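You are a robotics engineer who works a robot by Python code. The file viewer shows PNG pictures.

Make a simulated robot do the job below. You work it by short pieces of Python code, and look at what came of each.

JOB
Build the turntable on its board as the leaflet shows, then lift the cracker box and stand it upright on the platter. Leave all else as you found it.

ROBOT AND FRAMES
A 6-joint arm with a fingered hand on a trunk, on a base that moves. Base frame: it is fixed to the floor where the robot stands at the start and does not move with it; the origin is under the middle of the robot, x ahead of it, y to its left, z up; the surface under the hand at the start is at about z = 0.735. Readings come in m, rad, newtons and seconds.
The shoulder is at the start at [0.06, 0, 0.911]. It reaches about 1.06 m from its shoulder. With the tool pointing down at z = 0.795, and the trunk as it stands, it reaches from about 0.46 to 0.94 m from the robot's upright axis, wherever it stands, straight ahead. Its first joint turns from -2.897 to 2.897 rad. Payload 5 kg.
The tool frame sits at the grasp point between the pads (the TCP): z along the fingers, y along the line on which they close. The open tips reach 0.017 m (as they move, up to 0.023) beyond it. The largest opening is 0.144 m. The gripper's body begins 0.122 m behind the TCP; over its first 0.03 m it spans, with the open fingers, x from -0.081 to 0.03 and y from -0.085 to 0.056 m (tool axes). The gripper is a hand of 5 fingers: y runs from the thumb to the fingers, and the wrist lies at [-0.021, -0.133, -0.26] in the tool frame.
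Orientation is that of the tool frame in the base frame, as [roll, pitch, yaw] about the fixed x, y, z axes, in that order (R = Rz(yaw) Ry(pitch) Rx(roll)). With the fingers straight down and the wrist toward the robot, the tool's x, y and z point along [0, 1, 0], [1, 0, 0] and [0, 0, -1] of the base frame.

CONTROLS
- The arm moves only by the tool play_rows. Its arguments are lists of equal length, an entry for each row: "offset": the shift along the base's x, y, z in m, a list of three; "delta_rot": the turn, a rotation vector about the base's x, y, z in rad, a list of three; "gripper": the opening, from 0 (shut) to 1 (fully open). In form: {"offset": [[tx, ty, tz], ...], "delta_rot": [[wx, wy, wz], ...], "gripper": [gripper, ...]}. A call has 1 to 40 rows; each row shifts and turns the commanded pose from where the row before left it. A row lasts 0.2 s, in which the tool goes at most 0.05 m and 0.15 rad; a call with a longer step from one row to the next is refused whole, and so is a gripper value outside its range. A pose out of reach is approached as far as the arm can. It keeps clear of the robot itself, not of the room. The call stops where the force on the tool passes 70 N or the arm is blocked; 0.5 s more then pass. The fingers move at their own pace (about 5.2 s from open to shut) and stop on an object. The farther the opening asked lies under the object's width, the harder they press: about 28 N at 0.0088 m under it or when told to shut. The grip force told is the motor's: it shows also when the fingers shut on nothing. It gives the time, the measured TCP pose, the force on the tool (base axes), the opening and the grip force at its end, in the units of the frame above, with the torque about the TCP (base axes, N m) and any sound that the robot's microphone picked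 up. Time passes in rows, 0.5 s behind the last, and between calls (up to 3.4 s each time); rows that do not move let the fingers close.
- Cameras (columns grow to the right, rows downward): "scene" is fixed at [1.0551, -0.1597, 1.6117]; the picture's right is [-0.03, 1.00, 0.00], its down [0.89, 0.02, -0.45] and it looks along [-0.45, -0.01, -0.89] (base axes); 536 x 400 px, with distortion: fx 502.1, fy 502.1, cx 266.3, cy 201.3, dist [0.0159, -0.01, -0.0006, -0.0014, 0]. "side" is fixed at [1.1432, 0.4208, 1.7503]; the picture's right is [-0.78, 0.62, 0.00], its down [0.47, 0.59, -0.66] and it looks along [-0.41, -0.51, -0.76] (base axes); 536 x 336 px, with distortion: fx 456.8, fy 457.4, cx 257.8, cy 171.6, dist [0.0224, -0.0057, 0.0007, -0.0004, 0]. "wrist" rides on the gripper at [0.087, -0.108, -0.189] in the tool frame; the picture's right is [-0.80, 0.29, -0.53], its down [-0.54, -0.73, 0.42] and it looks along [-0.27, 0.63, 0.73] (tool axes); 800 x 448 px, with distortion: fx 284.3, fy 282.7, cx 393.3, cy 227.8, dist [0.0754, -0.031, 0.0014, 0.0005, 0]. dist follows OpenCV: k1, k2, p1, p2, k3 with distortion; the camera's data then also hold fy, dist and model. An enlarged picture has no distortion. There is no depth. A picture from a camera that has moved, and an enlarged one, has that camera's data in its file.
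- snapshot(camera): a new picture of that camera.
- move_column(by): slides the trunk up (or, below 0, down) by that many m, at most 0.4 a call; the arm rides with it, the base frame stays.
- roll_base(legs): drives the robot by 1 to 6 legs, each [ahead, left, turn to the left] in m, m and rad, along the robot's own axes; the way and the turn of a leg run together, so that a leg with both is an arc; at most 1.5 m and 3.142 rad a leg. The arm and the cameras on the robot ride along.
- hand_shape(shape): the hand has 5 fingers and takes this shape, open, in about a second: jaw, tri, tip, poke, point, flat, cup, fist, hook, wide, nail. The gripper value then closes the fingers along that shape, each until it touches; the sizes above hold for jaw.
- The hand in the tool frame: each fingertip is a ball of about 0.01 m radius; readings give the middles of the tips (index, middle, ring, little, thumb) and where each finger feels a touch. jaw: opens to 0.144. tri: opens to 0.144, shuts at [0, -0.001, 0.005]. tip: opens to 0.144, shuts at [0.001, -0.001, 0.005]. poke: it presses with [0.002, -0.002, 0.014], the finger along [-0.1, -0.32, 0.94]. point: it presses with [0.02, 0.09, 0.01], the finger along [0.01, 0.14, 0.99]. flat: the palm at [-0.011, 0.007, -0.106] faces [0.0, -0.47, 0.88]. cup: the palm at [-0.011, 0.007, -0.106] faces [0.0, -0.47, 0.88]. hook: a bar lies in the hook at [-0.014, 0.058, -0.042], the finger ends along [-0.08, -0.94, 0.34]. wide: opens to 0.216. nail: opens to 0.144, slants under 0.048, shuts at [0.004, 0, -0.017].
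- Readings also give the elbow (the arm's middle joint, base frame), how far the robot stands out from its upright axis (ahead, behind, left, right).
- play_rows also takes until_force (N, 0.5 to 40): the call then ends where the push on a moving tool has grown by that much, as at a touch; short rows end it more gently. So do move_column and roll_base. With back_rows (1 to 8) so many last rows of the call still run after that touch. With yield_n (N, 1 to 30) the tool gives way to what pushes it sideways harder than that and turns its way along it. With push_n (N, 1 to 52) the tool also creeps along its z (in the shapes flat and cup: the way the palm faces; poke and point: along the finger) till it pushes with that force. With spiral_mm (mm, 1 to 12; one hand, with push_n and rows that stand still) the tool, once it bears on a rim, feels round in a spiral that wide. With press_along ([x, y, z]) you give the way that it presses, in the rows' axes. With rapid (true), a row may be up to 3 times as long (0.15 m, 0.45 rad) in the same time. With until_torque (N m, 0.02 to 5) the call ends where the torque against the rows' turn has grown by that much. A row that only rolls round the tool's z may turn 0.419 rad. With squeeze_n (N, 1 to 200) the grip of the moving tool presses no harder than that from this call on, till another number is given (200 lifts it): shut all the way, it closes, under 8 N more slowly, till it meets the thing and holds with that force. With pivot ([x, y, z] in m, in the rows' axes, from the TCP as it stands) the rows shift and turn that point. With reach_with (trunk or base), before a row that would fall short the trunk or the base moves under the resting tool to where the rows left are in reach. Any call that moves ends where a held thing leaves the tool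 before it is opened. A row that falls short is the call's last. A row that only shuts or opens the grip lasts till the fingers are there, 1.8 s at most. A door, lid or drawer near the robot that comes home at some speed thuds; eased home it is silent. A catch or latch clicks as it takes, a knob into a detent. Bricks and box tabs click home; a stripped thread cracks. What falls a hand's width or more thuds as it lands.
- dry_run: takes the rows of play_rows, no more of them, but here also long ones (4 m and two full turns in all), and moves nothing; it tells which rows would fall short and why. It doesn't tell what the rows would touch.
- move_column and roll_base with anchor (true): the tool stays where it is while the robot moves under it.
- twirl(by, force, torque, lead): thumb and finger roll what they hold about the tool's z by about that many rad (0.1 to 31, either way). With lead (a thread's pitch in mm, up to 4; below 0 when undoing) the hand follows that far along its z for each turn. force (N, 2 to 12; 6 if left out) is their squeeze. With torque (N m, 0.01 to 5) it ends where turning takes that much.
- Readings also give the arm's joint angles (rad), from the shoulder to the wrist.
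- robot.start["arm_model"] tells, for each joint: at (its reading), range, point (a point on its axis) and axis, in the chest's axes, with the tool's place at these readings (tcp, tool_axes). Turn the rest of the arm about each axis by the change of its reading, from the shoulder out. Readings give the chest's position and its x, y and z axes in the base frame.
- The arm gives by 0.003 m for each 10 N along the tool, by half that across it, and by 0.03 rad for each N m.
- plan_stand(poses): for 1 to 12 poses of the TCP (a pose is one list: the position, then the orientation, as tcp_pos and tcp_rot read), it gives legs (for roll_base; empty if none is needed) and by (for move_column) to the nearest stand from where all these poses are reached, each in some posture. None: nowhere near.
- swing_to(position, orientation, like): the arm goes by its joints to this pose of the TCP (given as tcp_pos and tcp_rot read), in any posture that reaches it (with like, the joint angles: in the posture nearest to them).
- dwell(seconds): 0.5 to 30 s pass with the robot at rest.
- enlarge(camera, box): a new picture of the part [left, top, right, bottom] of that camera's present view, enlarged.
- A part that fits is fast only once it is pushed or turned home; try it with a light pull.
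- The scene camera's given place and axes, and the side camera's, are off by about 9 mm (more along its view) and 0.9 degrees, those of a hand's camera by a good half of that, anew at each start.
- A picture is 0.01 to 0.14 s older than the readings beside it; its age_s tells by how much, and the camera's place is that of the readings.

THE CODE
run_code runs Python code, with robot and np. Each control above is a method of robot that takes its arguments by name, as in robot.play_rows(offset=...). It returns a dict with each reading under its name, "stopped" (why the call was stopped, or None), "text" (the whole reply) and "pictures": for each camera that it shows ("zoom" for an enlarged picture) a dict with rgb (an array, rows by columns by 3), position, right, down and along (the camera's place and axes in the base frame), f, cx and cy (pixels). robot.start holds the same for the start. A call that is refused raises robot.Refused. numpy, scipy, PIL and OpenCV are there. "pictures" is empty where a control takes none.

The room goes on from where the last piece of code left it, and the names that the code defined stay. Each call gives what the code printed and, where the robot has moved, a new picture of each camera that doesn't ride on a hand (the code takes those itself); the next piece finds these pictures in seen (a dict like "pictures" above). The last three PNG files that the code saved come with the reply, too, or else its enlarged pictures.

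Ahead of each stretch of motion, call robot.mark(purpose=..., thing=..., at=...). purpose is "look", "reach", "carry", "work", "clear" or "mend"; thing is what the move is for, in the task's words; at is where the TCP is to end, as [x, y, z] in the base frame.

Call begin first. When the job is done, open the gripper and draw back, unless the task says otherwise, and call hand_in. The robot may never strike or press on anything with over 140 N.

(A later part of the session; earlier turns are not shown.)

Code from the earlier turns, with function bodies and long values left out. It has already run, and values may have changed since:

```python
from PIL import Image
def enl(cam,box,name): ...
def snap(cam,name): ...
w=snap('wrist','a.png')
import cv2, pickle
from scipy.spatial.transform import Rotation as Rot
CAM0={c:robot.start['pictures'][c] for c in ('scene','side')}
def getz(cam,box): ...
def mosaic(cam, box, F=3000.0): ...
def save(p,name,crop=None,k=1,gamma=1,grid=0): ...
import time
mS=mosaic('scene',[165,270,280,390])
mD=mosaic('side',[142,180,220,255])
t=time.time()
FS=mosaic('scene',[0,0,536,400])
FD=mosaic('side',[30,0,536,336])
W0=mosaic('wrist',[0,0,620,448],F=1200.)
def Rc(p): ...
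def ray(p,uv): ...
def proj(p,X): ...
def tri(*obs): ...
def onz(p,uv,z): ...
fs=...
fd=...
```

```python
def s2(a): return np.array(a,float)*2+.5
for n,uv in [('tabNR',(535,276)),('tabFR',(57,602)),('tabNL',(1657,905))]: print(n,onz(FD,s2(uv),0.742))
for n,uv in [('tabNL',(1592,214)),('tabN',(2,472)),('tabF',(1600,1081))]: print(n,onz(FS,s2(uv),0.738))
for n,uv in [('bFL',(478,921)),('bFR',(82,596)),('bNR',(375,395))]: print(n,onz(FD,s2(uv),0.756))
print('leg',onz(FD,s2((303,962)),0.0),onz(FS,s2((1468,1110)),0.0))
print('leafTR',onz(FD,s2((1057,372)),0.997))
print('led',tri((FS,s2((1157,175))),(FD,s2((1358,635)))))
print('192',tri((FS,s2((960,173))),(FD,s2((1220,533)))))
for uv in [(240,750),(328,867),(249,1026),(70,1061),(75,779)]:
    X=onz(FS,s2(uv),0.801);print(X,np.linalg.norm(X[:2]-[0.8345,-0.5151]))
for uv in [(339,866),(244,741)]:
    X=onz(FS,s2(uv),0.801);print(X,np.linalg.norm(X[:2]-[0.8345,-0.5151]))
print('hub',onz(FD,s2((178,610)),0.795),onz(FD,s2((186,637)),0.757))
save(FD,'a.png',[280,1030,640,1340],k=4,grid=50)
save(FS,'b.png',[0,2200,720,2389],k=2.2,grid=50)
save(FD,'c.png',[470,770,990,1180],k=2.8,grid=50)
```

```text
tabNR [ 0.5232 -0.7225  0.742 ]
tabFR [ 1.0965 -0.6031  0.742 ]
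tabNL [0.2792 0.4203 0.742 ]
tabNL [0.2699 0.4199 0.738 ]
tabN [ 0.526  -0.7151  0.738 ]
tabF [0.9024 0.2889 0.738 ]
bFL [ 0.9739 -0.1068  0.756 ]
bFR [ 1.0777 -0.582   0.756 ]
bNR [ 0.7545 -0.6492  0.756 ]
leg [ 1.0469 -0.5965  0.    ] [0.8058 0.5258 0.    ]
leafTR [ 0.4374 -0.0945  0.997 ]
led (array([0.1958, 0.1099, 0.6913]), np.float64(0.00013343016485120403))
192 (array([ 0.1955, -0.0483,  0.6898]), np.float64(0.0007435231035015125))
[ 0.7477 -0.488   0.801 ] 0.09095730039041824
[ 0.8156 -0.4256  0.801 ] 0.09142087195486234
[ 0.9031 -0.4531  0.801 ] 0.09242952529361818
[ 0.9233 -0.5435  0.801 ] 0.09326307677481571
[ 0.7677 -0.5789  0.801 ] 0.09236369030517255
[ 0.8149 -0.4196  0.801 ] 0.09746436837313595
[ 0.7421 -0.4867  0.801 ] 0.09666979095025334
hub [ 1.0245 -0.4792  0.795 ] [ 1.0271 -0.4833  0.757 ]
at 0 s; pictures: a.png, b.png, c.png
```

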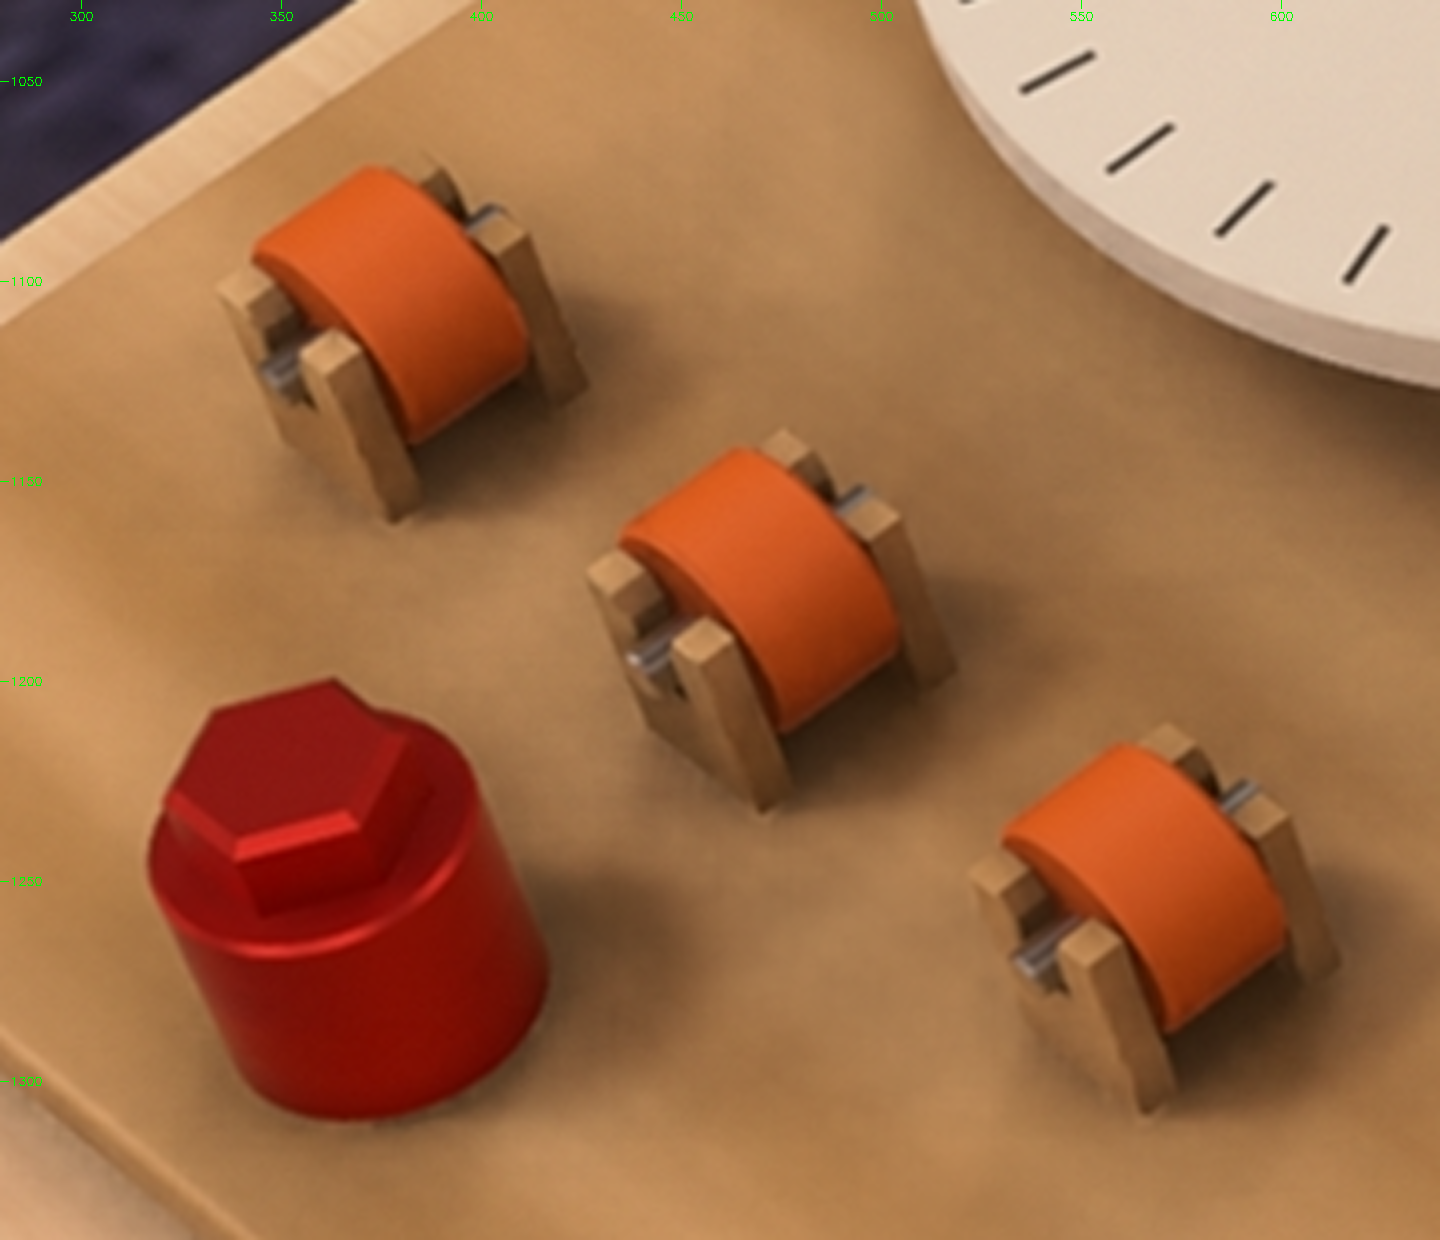

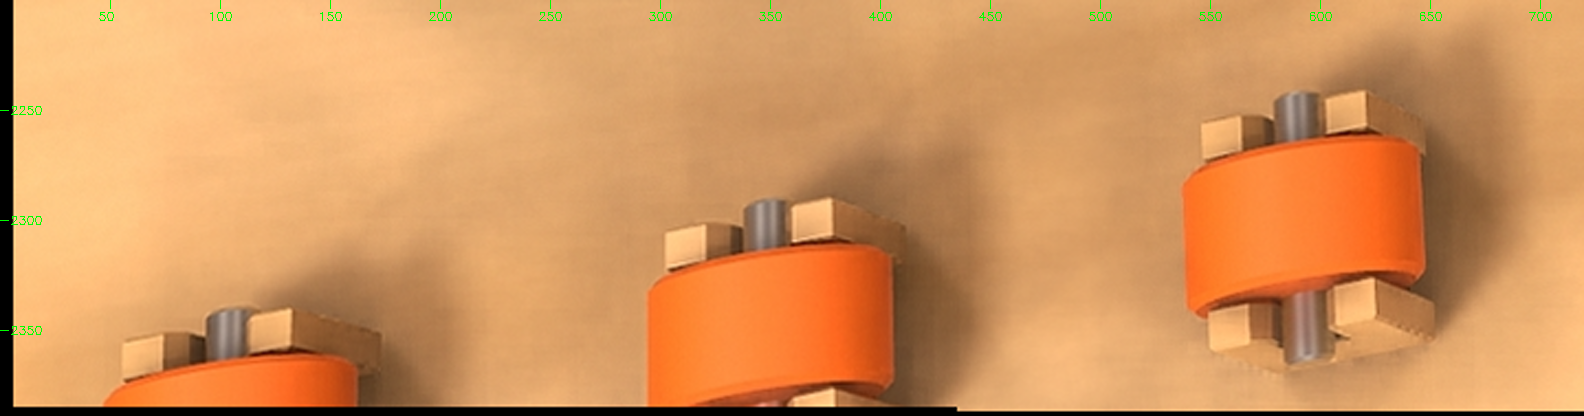

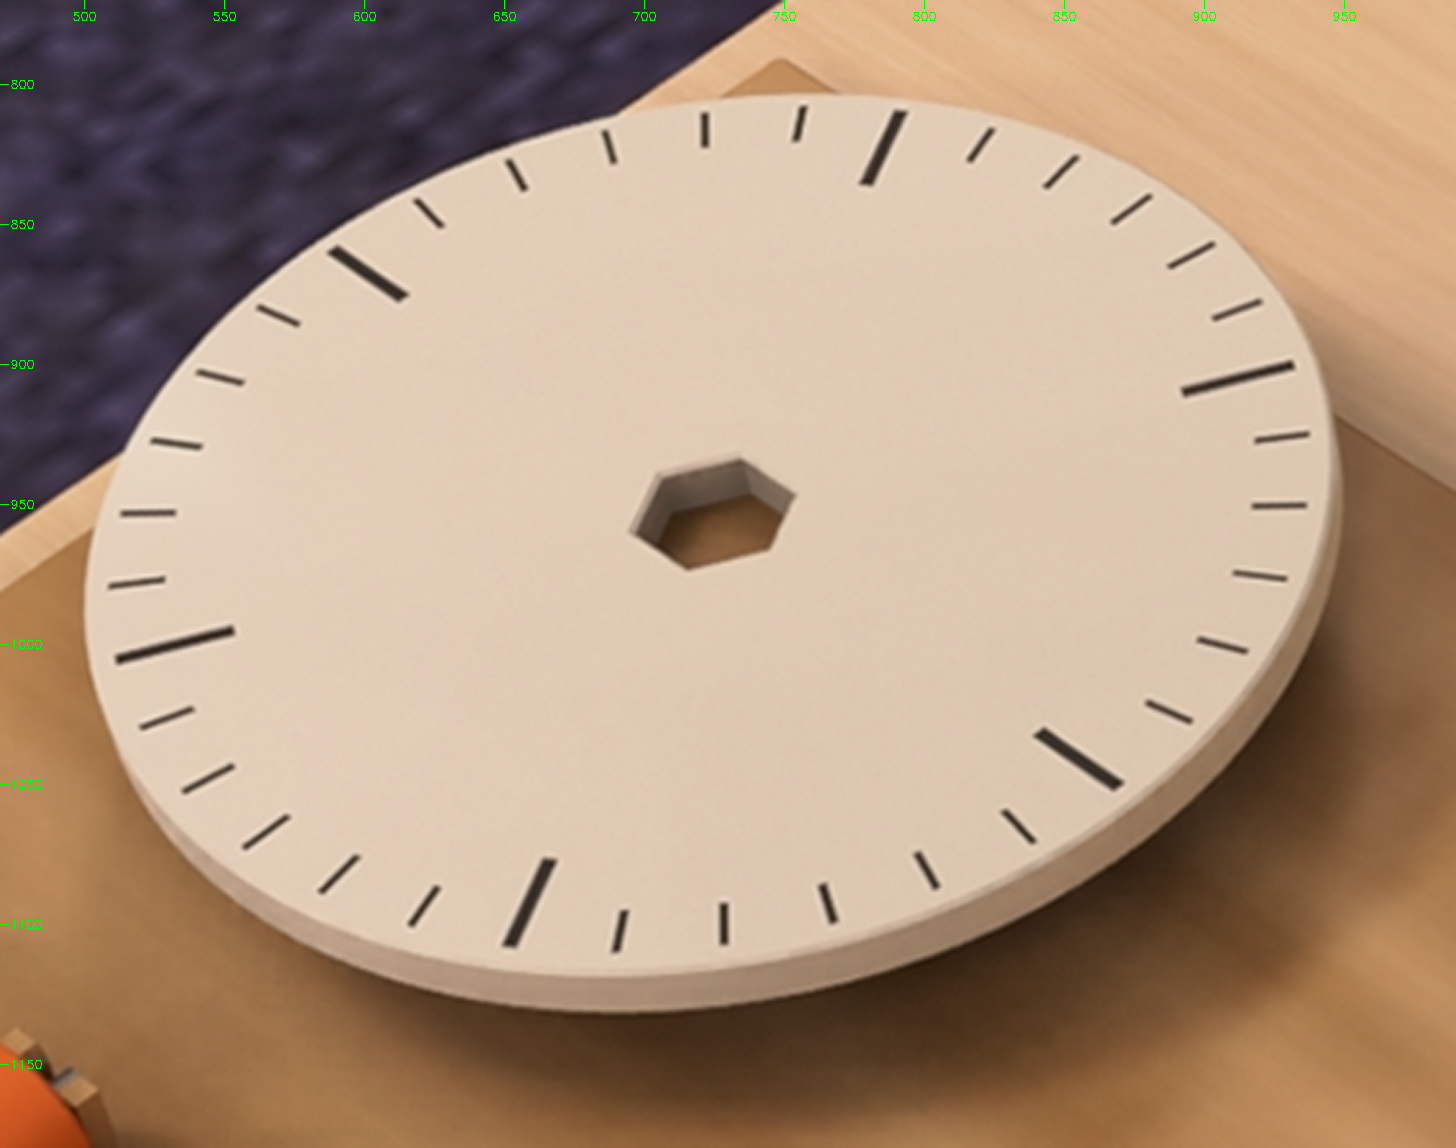

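```python
save(FS,'a.png',[1080,590,1380,880],k=4)
save(FS,'b.png',[660,880,1480,1320],k=1.8)
AM=robot.start['arm_model']
JI=[0,1,3,4,5,6]
q0=np.array(AM['at']);PT=np.array(AM['point']);AX=np.array(AM['axis']);RG=np.array(AM['range'])
def fk(q):
    R=np.eye(3);t=np.zeros(3);pts=[];axs=[]
    for i in JI:
        a=AX[i]/np.linalg.norm(AX[i]);pts.append(R@PT[i]+t);axs.append(R@a)
        Ri=Rot.from_rotvec(a*(q[i]-q0[i])).as_matrix()
        t=t+R@(PT[i]-Ri@PT[i]);R=R@Ri
    return R@np.array(AM['tcp'])+t,R@np.array(AM['tool_axes']).T,np.array(pts),np.array(axs)
def ik(p,R,q):
    q=np.array(q,float)
    for it in range(60):
        pp,RR,pts,axs=fk(q)
        e=np.r_[p-pp,0.3*Rot.from_matrix(R@RR.T).as_rotvec()]
        J=np.vstack([np.cross(axs,pp-pts).T,0.3*axs.T])
        if np.linalg.norm(e)<1e-5:break
        d=J.T@np.linalg.solve(J@J.T+1e-5*np.eye(6),e);d*=min(1,0.3/np.abs(d).max())
        q[JI]+=d;q=np.clip(q,RG[:,0],RG[:,1])
    return q,np.linalg.norm(e),np.linalg.svd(J)[1][-1],pts
def Rz(a): return Rot.from_rotvec([0,0,a]).as_matrix()
RD=np.array([[0,1,0],[1,0,0],[0,0,-1.]]).T
def Rh(deg): return Rz(np.radians(deg))@RD   # tool down, y heading deg (base frame)
TH=np.radians(12.5);U=Rz(TH)[:,0];V=Rz(TH)[:,1];Z=np.array([0,0,1.])
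def uv(u,v,z): return u*U+v*V+z*Z
def simpath(stand,dz,poses,q=q0,verbose=True):
    c=np.array([stand[0],stand[1],0.9105+dz]);Rb=Rz(stand[2])
    p0,R0,_,_=fk(q);p0=Rb@p0+c;R0=Rb@R0
    for name,p,R in poses:
        rv=Rot.from_matrix(R@R0.T).as_rotvec();sm=9;em=0;cl=9;dq=0
        for s in np.linspace(0,1,16)[1:]:
            qn,e,sv,pts=ik(Rb.T@(p0+s*(p-p0)-c),Rb.T@Rot.from_rotvec(s*rv).as_matrix()@R0,q)
            dq=max(dq,np.abs(qn-q).max());q=qn;sm=min(sm,sv);em=max(em,e)
            P=pts@Rb.T+c
            S=np.vstack([np.linspace(P[i],P[i+1],12) for i in range(1,5)])
            L=np.linspace([0.532,-0.4935,1.0],[0.437,-0.0945,1.0],30)
            cl=min(cl,np.linalg.norm(S[:,None]-L[None],axis=2).min())
        if verbose: print(f'{name:8s} q={np.round(q[JI],2)} err={em:.4f} sv={sm:.3f}/{sv:.3f} leaf={cl:.3f} dq={dq:.2f}')
        p0,R0=p,R
    return q
def plan(sg):
    return [('up',uv(.75,-.65,1.1),Rh(12.5)),('hub',uv(.8975,-.691,.785),Rh(12.5-20)),('shaft',uv(.803,-.415,.85),Rh(12.5)),('r1',uv(.847,-.62,.78),Rh(12.5+90*sg)),('A',uv(.746,-.415,.845),Rh(12.5+90*sg)),('r2',uv(.847,-.68,.78),Rh(12.5+90*sg)),('B',uv(.831,-.366,.845),Rh(12.5-30)),('r3',uv(.847,-.742,.78),Rh(12.5+90*sg)),('C',uv(.831,-.464,.845),Rh(12.5+30)),('plat',uv(.703,-.683,.775),Rh(12.5)),('platB',uv(.803,-.415,.84),Rh(12.5)),('box',uv(.693,-.189,.92),Rh(12.5+90*sg)),('boxup',uv(.693,-.189,1.07),Rh(12.5+90*sg)),('boxB',uv(.803,-.415,1.05),Rh(12.5+60*sg))]
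for sg in(-1,1):
  for dz in (0.2,):
    print(sg,dz);s=uv(.11,-.48,0);simpath([s[0],s[1],TH],dz,plan(sg))
```

```text
-1 0.2
up       q=[ 0.4   0.13  1.77  0.19  0.78 -0.84] err=0.0000 sv=0.088/0.088 leaf=0.265 dq=0.03
hub      q=[ 0.3   0.9   1.44 -0.22  0.19  0.17] err=0.0000 sv=0.025/0.025 leaf=0.226 dq=0.13
shaft    q=[-0.09  0.52  1.93 -0.79  0.09  0.82] err=0.0000 sv=0.009/0.010 leaf=0.230 dq=0.07
r1       q=[ 0.01  0.99  1.28 -1.11  1.21  1.7 ] err=0.0000 sv=0.016/0.086 leaf=0.209 dq=0.43
A        q=[-0.34  0.71  1.6  -1.06  1.38  1.89] err=0.0000 sv=0.088/0.103 leaf=0.213 dq=0.04
r2       q=[ 0.1   0.99  1.27 -1.12  1.15  1.65] err=0.0000 sv=0.085/0.085 leaf=0.208 dq=0.04
B        q=[-0.29  0.64  1.72 -1.18  0.63  1.5 ] err=0.0000 sv=0.066/0.066 leaf=0.214 dq=0.06
r3       q=[ 0.19  1.02  1.22 -1.12  1.11  1.58] err=0.0000 sv=0.068/0.082 leaf=0.205 dq=0.08
C        q=[ 0.12  0.65  1.71  0.9   0.51 -1.65] err=0.0000 sv=0.009/0.054 leaf=0.215 dq=1.24
plat     q=[ 0.51  0.6   2.05  1.78  0.36 -2.4 ] err=0.0000 sv=0.037/0.037 leaf=0.185 dq=0.06
platB    q=[-0.09  0.54  1.93  2.17 -0.07 -2.06] err=0.0323 sv=0.000/0.008 leaf=0.183 dq=1.05
box      q=[-0.73  0.78  1.22  2.86 -1.96 -0.1 ] err=0.1908 sv=0.019/0.088 leaf=0.252 dq=0.41
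boxup    q=[-0.91  0.62  0.98  2.86 -2.83  0.49] err=0.4501 sv=0.050/0.050 leaf=0.253 dq=0.22
boxB     q=[-0.3   0.41  1.53  2.83 -1.36 -1.13] err=0.3109 sv=0.074/0.105 leaf=0.263 dq=0.43
1 0.2
up       q=[ 0.4   0.13  1.77  0.19  0.78 -0.84] err=0.0000 sv=0.088/0.088 leaf=0.265 dq=0.03
hub      q=[ 0.3   0.9   1.44 -0.22  0.19  0.17] err=0.0000 sv=0.025/0.025 leaf=0.226 dq=0.13
shaft    q=[-0.09  0.52  1.93 -0.79  0.09  0.82] err=0.0000 sv=0.009/0.010 leaf=0.230 dq=0.07
r1       q=[ 0.37  1.34  0.6   0.04  1.79 -2.64] err=0.0000 sv=0.009/0.039 leaf=0.141 dq=1.60
A        q=[ 0.11  0.74  1.55  0.39  1.27 -2.48] err=0.0000 sv=0.051/0.106 leaf=0.158 dq=0.13
r2       q=[ 0.45  1.43  0.43 -0.05  1.93 -2.71] err=0.0090 sv=0.008/0.008 leaf=0.075 dq=0.22
B        q=[-0.29  0.64  1.72 -1.18  0.63  1.5 ] err=0.0000 sv=0.009/0.066 leaf=0.147 dq=1.42
r3       q=[ 0.52  1.62  0.08 -0.19  2.17 -2.8 ] err=0.0367 sv=0.010/0.018 leaf=0.114 dq=1.66
C        q=[ 0.22  1.91  0.03 -1.73  2.86 -3.  ] err=0.6372 sv=0.001/0.008 leaf=0.015 dq=1.95
plat     q=[ 0.55  2.03  0.03 -1.98  2.86 -3.  ] err=0.7053 sv=0.008/0.009 leaf=0.016 dq=0.03
platB    q=[ 0.23  1.93  0.03 -1.73  2.86 -3.  ] err=0.7479 sv=0.008/0.008 leaf=0.019 dq=0.02
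box      q=[-0.47  1.67  0.03 -2.09  2.86 -3.  ] err=0.7279 sv=0.008/0.009 leaf=0.009 dq=0.05
boxup    q=[-0.28  0.38  1.52  0.31  1.35 -1.93] err=0.5428 sv=0.009/0.107 leaf=0.065 dq=2.52
boxB     q=[ 0.1   0.45  1.47  0.35  1.23 -1.79] err=0.0000 sv=0.102/0.102 leaf=0.263 dq=0.03
at 0 s; pictures: a.png, b.png
```

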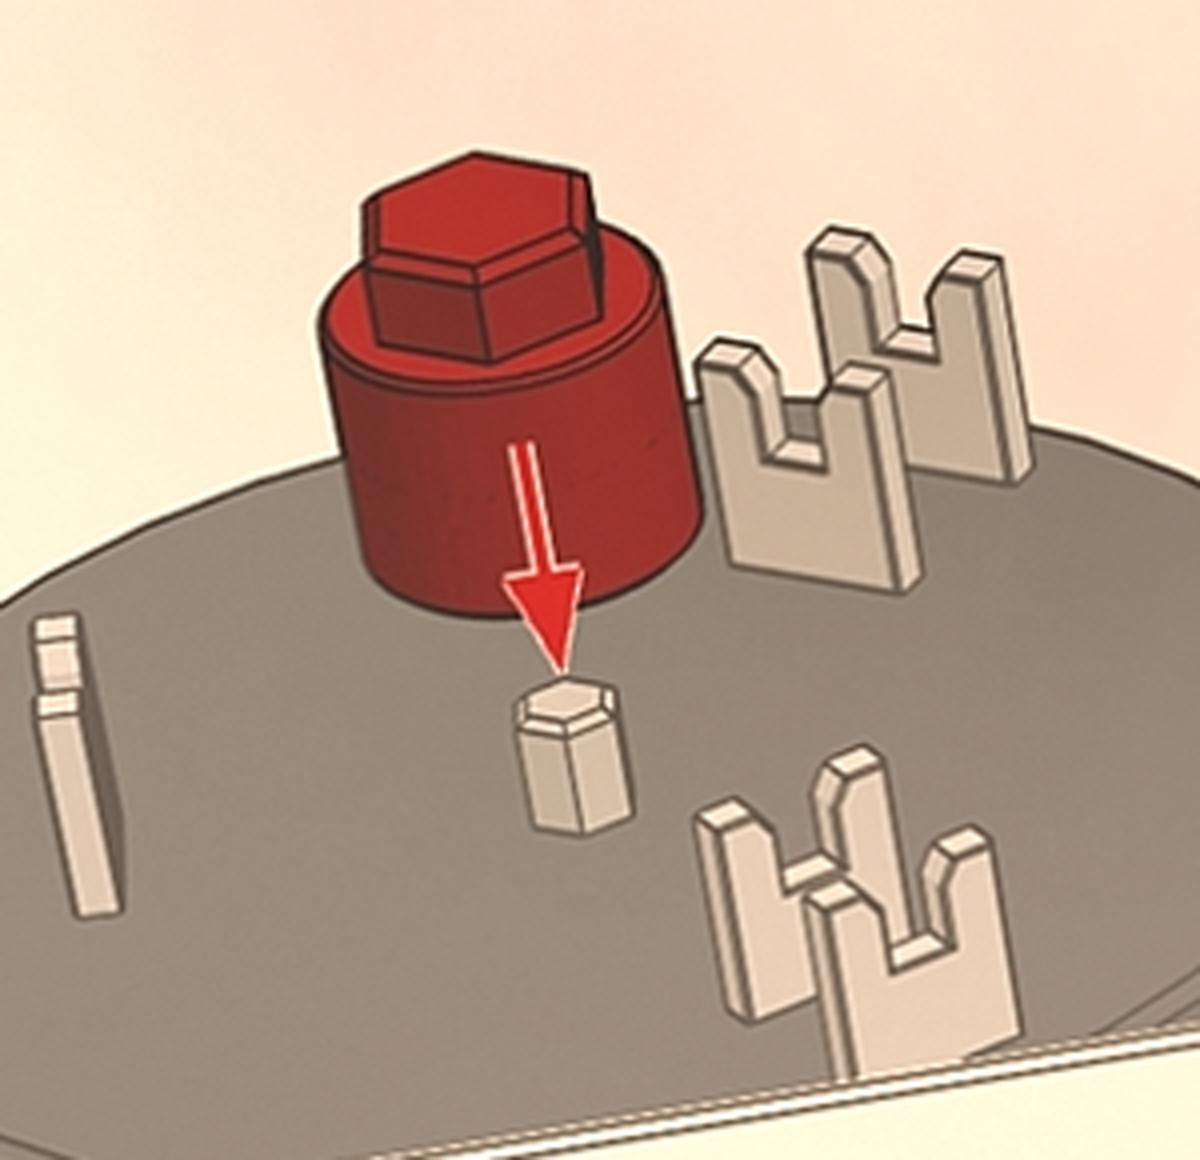

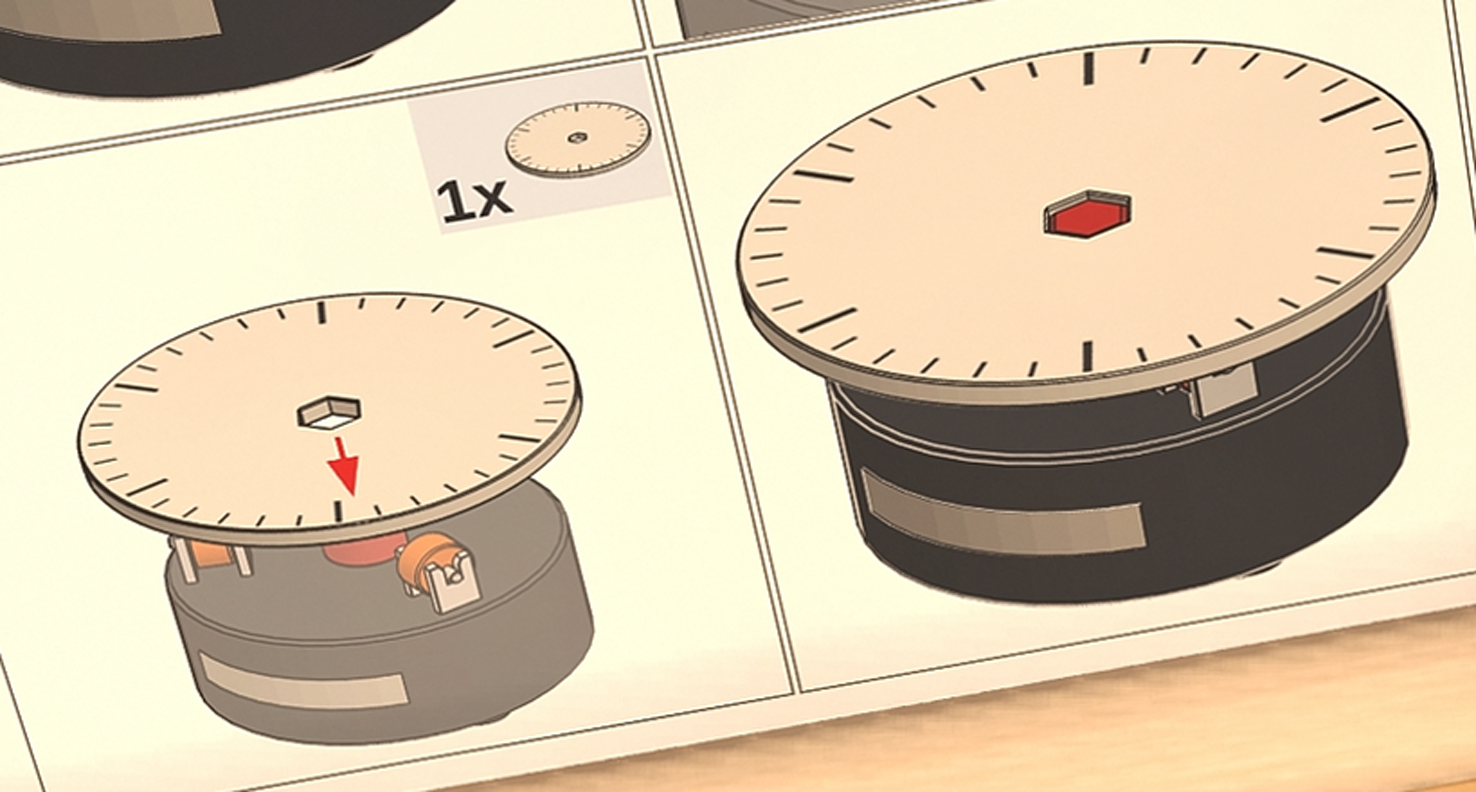

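```python
def plan2():
    return [('up',uv(.75,-.65,1.1),Rh(12.5-10)),('hub',uv(.8975,-.691,.785),Rh(12.5-45)),('shaft',uv(.803,-.415,.85),Rh(12.5-30)),('r1',uv(.847,-.62,.78),Rh(12.5-90)),('A',uv(.746,-.415,.845),Rh(12.5-90)),('r2',uv(.847,-.68,.78),Rh(12.5-90)),('B',uv(.831,-.366,.845),Rh(12.5-30)),('r3',uv(.847,-.742,.78),Rh(12.5-90)),('Cup',uv(.831,-.464,.9),Rh(12.5+30)),('C',uv(.831,-.464,.845),Rh(12.5+30)),('Cup',uv(.831,-.464,.9),Rh(12.5+30)),('platup',uv(.703,-.683,.85),Rh(12.5-40)),('plat',uv(.703,-.683,.775),Rh(12.5-40)),('platB',uv(.803,-.415,.84),Rh(12.5-30)),('box',uv(.693,-.189,.92),Rh(12.5-90)),('boxup',uv(.693,-.189,1.07),Rh(12.5-90)),('boxB',uv(.803,-.415,1.05),Rh(12.5-90))]
for dz in (0.0,0.05,0.1):
    print(dz);s=uv(.10,-.5,0);simpath([s[0],s[1],TH],dz,plan2())
for uvp in [(1183,492),(1437,690),(1638,505)]: print(onz(FD,s2(uvp),0.71))
```

```text
0.0
up       q=[ 0.31  0.12  1.3  -0.26  1.28 -0.51] err=0.0000 sv=0.092/0.092 leaf=0.227 dq=0.04
hub      q=[ 0.18  0.65  1.32 -0.78  0.81  0.75] err=0.0000 sv=0.081/0.081 leaf=0.124 dq=0.09
shaft    q=[-0.25  0.3   1.68 -0.88  0.91  0.91] err=0.0000 sv=0.082/0.095 leaf=0.131 dq=0.04
r1       q=[-0.02  0.74  1.18 -1.13  1.55  1.35] err=0.0000 sv=0.080/0.080 leaf=0.099 dq=0.06
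A        q=[-0.37  0.5   1.4  -1.18  1.83  1.48] err=0.0000 sv=0.082/0.090 leaf=0.106 dq=0.03
r2       q=[ 0.07  0.75  1.17 -1.12  1.49  1.3 ] err=0.0000 sv=0.080/0.080 leaf=0.098 dq=0.04
B        q=[-0.32  0.42  1.53 -0.91  0.99  0.93] err=0.0000 sv=0.084/0.095 leaf=0.109 dq=0.06
r3       q=[ 0.16  0.77  1.13 -1.1   1.43  1.24] err=0.0000 sv=0.078/0.078 leaf=0.094 dq=0.07
Cup      q=[ 0.09  0.36  1.47  0.24  0.96 -1.11] err=0.0000 sv=0.077/0.096 leaf=0.113 dq=0.25
C        q=[ 0.09  0.4   1.55  0.34  0.83 -1.16] err=0.0000 sv=0.091/0.091 leaf=0.177 dq=0.01
Cup      q=[ 0.09  0.36  1.47  0.24  0.96 -1.11] err=0.0000 sv=0.091/0.096 leaf=0.177 dq=0.01
platup   q=[ 0.26  0.06  1.99 -0.67  0.65  0.63] err=0.0000 sv=0.067/0.072 leaf=0.179 dq=0.14
plat     q=[ 0.26  0.16  2.07 -0.82  0.47  0.9 ] err=0.0000 sv=0.053/0.053 leaf=0.137 dq=0.02
platB    q=[-0.25  0.31  1.69 -0.89  0.89  0.94] err=0.0000 sv=0.056/0.094 leaf=0.142 dq=0.04
box      q=[-0.71  0.74  0.84 -1.56  2.58  1.13] err=0.0000 sv=0.037/0.037 leaf=0.131 dq=0.18
boxup    q=[-1.12  2.06  0.03 -2.37  2.05 -3.  ] err=0.7605 sv=0.017/0.019 leaf=0.124 dq=3.79
boxB     q=[-0.66  2.06  0.03 -1.88  2.02 -3.  ] err=0.7563 sv=0.018/0.018 leaf=0.231 dq=0.52
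0.05
up       q=[ 0.31  0.09  1.46 -0.2   1.12 -0.48] err=0.0000 sv=0.101/0.101 leaf=0.240 dq=0.03
hub      q=[ 0.18  0.7   1.36 -0.82  0.72  0.86] err=0.0000 sv=0.075/0.075 leaf=0.147 dq=0.10
shaft    q=[-0.25  0.35  1.74 -0.93  0.81  1.05] err=0.0000 sv=0.075/0.087 leaf=0.153 dq=0.05
r1       q=[-0.02  0.79  1.22 -1.11  1.46  1.44] err=0.0000 sv=0.083/0.083 leaf=0.125 dq=0.06
A        q=[-0.37  0.55  1.46 -1.13  1.72  1.59] err=0.0000 sv=0.085/0.095 leaf=0.131 dq=0.03
r2       q=[ 0.07  0.8   1.22 -1.1   1.4   1.4 ] err=0.0000 sv=0.083/0.083 leaf=0.125 dq=0.04
B        q=[-0.32  0.46  1.59 -0.94  0.89  1.06] err=0.0000 sv=0.086/0.090 leaf=0.134 dq=0.06
r3       q=[ 0.16  0.82  1.18 -1.09  1.35  1.34] err=0.0000 sv=0.081/0.081 leaf=0.121 dq=0.07
Cup      q=[ 0.09  0.39  1.55  0.33  0.84 -1.16] err=0.0000 sv=0.063/0.092 leaf=0.137 dq=0.29
C        q=[ 0.09  0.45  1.61  0.44  0.73 -1.23] err=0.0000 sv=0.082/0.082 leaf=0.193 dq=0.01
Cup      q=[ 0.09  0.39  1.55  0.33  0.84 -1.16] err=0.0000 sv=0.082/0.092 leaf=0.194 dq=0.01
platup   q=[ 0.26  0.12  2.05 -0.76  0.53  0.8 ] err=0.0000 sv=0.053/0.060 leaf=0.190 dq=0.16
plat     q=[ 0.26  0.24  2.11 -1.03  0.37  1.18] err=0.0000 sv=0.041/0.041 leaf=0.149 dq=0.03
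platB    q=[-0.25  0.36  1.75 -0.94  0.79  1.07] err=0.0000 sv=0.044/0.085 leaf=0.155 dq=0.04
box      q=[-0.71  0.74  0.97 -1.38  2.36  1.36] err=0.0000 sv=0.052/0.052 leaf=0.165 dq=0.14
boxup    q=[-1.1   2.06  0.03 -1.93  2.04 -3.  ] err=0.7605 sv=0.017/0.018 leaf=0.158 dq=3.79
boxB     q=[-0.68  2.06  0.03 -2.44  2.11 -3.  ] err=0.7300 sv=0.019/0.019 leaf=0.194 dq=0.56
0.1
up       q=[ 0.31  0.08  1.59 -0.15  0.98 -0.45] err=0.0000 sv=0.105/0.105 leaf=0.249 dq=0.03
hub      q=[ 0.18  0.77  1.38 -0.88  0.64  0.98] err=0.0000 sv=0.067/0.068 leaf=0.171 dq=0.11
shaft    q=[-0.25  0.42  1.78 -1.    0.72  1.19] err=0.0000 sv=0.067/0.078 leaf=0.177 dq=0.05
r1       q=[-0.02  0.85  1.25 -1.1   1.38  1.53] err=0.0000 sv=0.081/0.085 leaf=0.152 dq=0.06
A        q=[-0.37  0.6   1.5  -1.09  1.61  1.69] err=0.0000 sv=0.086/0.098 leaf=0.157 dq=0.03
r2       q=[ 0.07  0.86  1.24 -1.1   1.32  1.49] err=0.0000 sv=0.084/0.084 leaf=0.152 dq=0.04
B        q=[-0.32  0.52  1.63 -1.    0.8   1.18] err=0.0000 sv=0.084/0.084 leaf=0.159 dq=0.06
r3       q=[ 0.16  0.88  1.2  -1.09  1.27  1.43] err=0.0000 sv=0.082/0.082 leaf=0.149 dq=0.07
Cup      q=[ 0.09  0.44  1.61  0.43  0.74 -1.22] err=0.0000 sv=0.049/0.083 leaf=0.163 dq=0.35
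C        q=[ 0.09  0.51  1.65  0.56  0.63 -1.32] err=0.0000 sv=0.071/0.071 leaf=0.212 dq=0.01
Cup      q=[ 0.09  0.44  1.61  0.43  0.74 -1.22] err=0.0000 sv=0.072/0.083 leaf=0.212 dq=0.01
platup   q=[ 0.26  0.2   2.09 -0.91  0.42  1.03] err=0.0000 sv=0.038/0.047 leaf=0.199 dq=0.21
plat     q=[ 0.26  0.34  2.12 -1.37  0.31  1.56] err=0.0000 sv=0.033/0.033 leaf=0.160 dq=0.04
platB    q=[-0.25  0.43  1.79 -1.02  0.7   1.23] err=0.0000 sv=0.035/0.076 leaf=0.166 dq=0.04
box      q=[-0.71  0.75  1.06 -1.26  2.2   1.53] err=0.0000 sv=0.062/0.062 leaf=0.195 dq=0.12
boxup    q=[-0.69  2.06  0.03 -2.72  2.33 -3.  ] err=0.7605 sv=0.017/0.020 leaf=0.157 dq=3.79
boxB     q=[-0.66  2.06  0.03 -1.85  1.85 -3.  ] err=0.7173 sv=0.018/0.019 leaf=0.156 dq=0.96
[ 0.1987 -0.0963  0.71  ]
[0.2092 0.1943 0.71  ]
[-0.1263  0.1843  0.71  ]
at 0 s; pictures: none, as the robot has not moved
```

```python
LOG=[]
def st(r,full=False):
    global CUR
    CUR=r;LOG.append({k:v for k,v in r.items() if k!='pictures'})
    if full: print(r['text'])
    else: print('\n'.join(l for l in r['text'].split('\n') if not l.startswith(('elbow','stands out','chest axes','robot x','chest pos'))))
    return r
def wmos(box,F=1200.):
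    q=mosaic('wrist',box,F);q['tcp_pos']=np.array(CUR['tcp_pos']);q['tcp_rot']=np.array(CUR['tcp_rot']);q['read']=LOG[-1];return q
robot.mark(purpose='reach',thing='hub of the turntable',at=[float(x) for x in uv(0.62,-0.645,1.118)])
r=st(robot.move_column(by=0.08),True)
W1=wmos([0,0,620,448])
r=st(robot.roll_base(legs=[[0.157,-0.487,0.218]]),True)
W2=wmos([0,0,620,448])
save(W2,'a.png',k=0.6,grid=200)
```

```text
time_s: 1.5
tcp_pos: [0.5179, -0.1448, 1.1174]
tcp_rot: [-3.139, -0.001, 1.57]
ft_force: [-0.6, -0.2, -0.3]
moment: [0.0, -0.01, 0.02]
grip_width: 0.1437
finger_force: 0.1
shape: jaw
fingertips: [[0.0089, 0.081, 0.0047], [-0.0161, 0.0819, 0.0063], [-0.0395, 0.0831, -0.0004], [-0.061, 0.08, -0.026], [-0.0006, -0.0833, 0.0035]]
joint angles: [0.473, -0.239, 0.0, 1.824, 0.014, 1.166, -0.892]
elbow: [0.021, 0.0204, 1.3422]
trunk travel left (down, up): [-0.4, 0.19]
robot x, y, heading: [-0.0029, -0.0001, -0.001]
stands out: [0.626, 0.319, 0.319, 0.319]
chest position: [0.001, -0.0002, 0.9908]
chest axes: [[1.0, 0.0, -0.0004], [0.0, 1.0, -0.0001], [0.0004, 0.0001, 1.0]]
time_s: 4.6
tcp_pos: [0.7459, -0.496, 1.1183]
tcp_rot: [-3.14, 0.0, 1.78]
ft_force: [0.0, -0.5, 1.2]
moment: [0.0, -0.02, -0.02]
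grip_width: 0.1437
finger_force: 0.0
shape: jaw
fingertips: [[0.0089, 0.081, 0.0047], [-0.0161, 0.0819, 0.0063], [-0.0395, 0.0831, -0.0004], [-0.061, 0.08, -0.026], [-0.0006, -0.0833, 0.0035]]
joint angles: [0.473, -0.239, 0.0, 1.822, 0.012, 1.168, -0.892]
elbow: [0.2219, -0.4384, 1.344]
trunk travel left (down, up): [-0.4, 0.19]
robot x, y, heading: [0.211, -0.4602, 0.209]
stands out: [0.626, 0.319, 0.319, 0.319]
chest position: [0.2082, -0.4615, 0.9906]
chest axes: [[0.978, 0.2088, -0.0003], [-0.2088, 0.978, -0.0003], [0.0002, 0.0004, 1.0]]
at 5 s; pictures: scene, side, a.png
```

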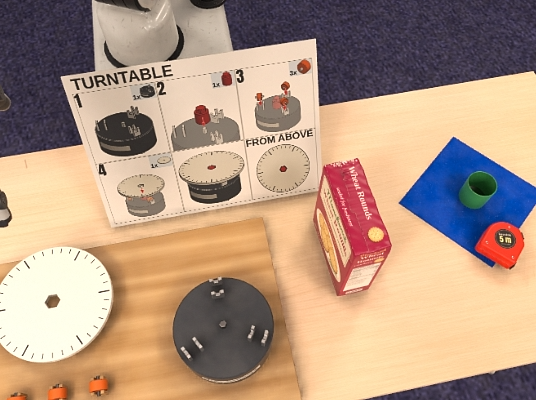

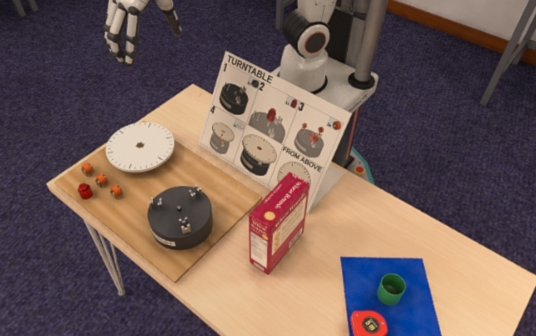

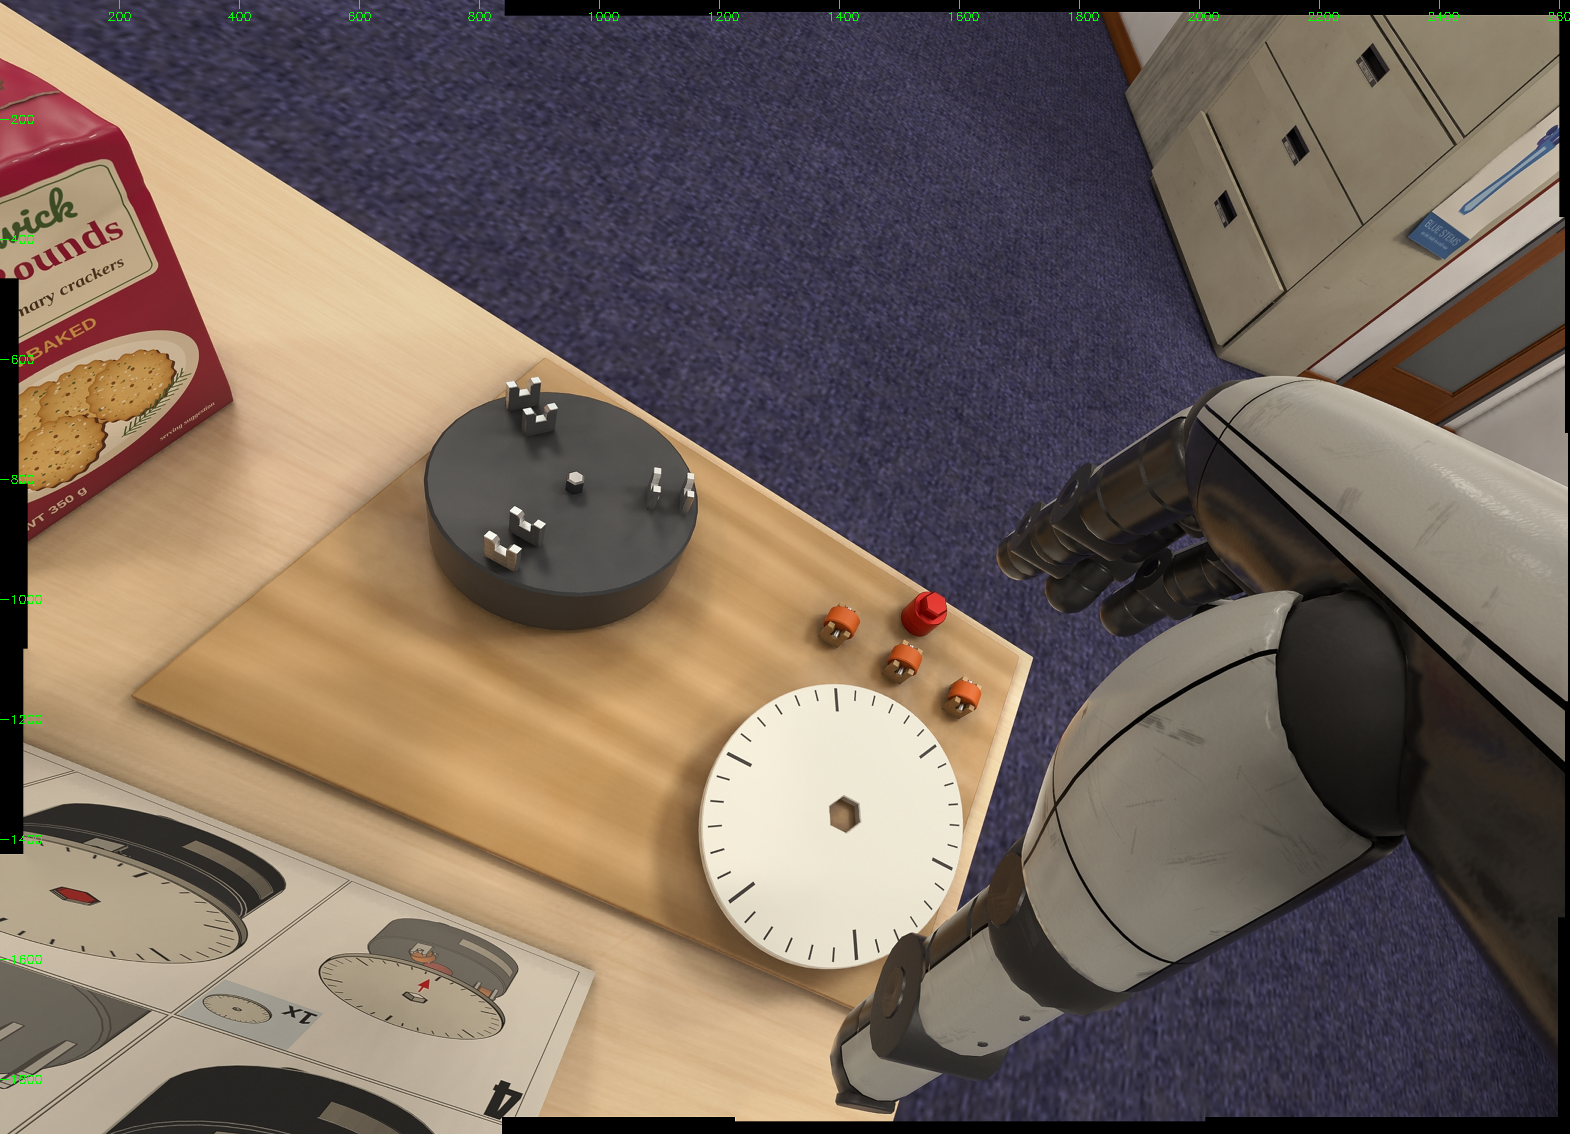

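```python
W2=wmos([20,100,500,448],1700.)
FD2=mosaic('side',[90,0,200,80])
print(W2['rgb'].shape,W2['cx'],W2['cy'])
def around(p,X,r): 
    c=proj(p,X).astype(int);H,W=p['rgb'].shape[:2];return [max(c[0]-r,0),max(c[1]-r,0),min(c[0]+r,W),min(c[1]+r,H)]
c1=around(W2,[0.874,-0.23,0.836],330);c2=around(W2,[0.985,-0.48,0.78],230);print(c1,c2)
save(W2,'a.png',c1,k=2,grid=50);save(W2,'b.png',c2,k=3,grid=50);save(FD2,'c.png',k=1.5,grid=50)
```

```text
(2080, 2870, 3) 2232.1843123461135 764.1927541329582
[np.int64(903), np.int64(116), np.int64(1563), np.int64(776)] [np.int64(1770), np.int64(631), np.int64(2230), np.int64(1091)]
at 5 s; pictures: a.png, b.png, c.png
```

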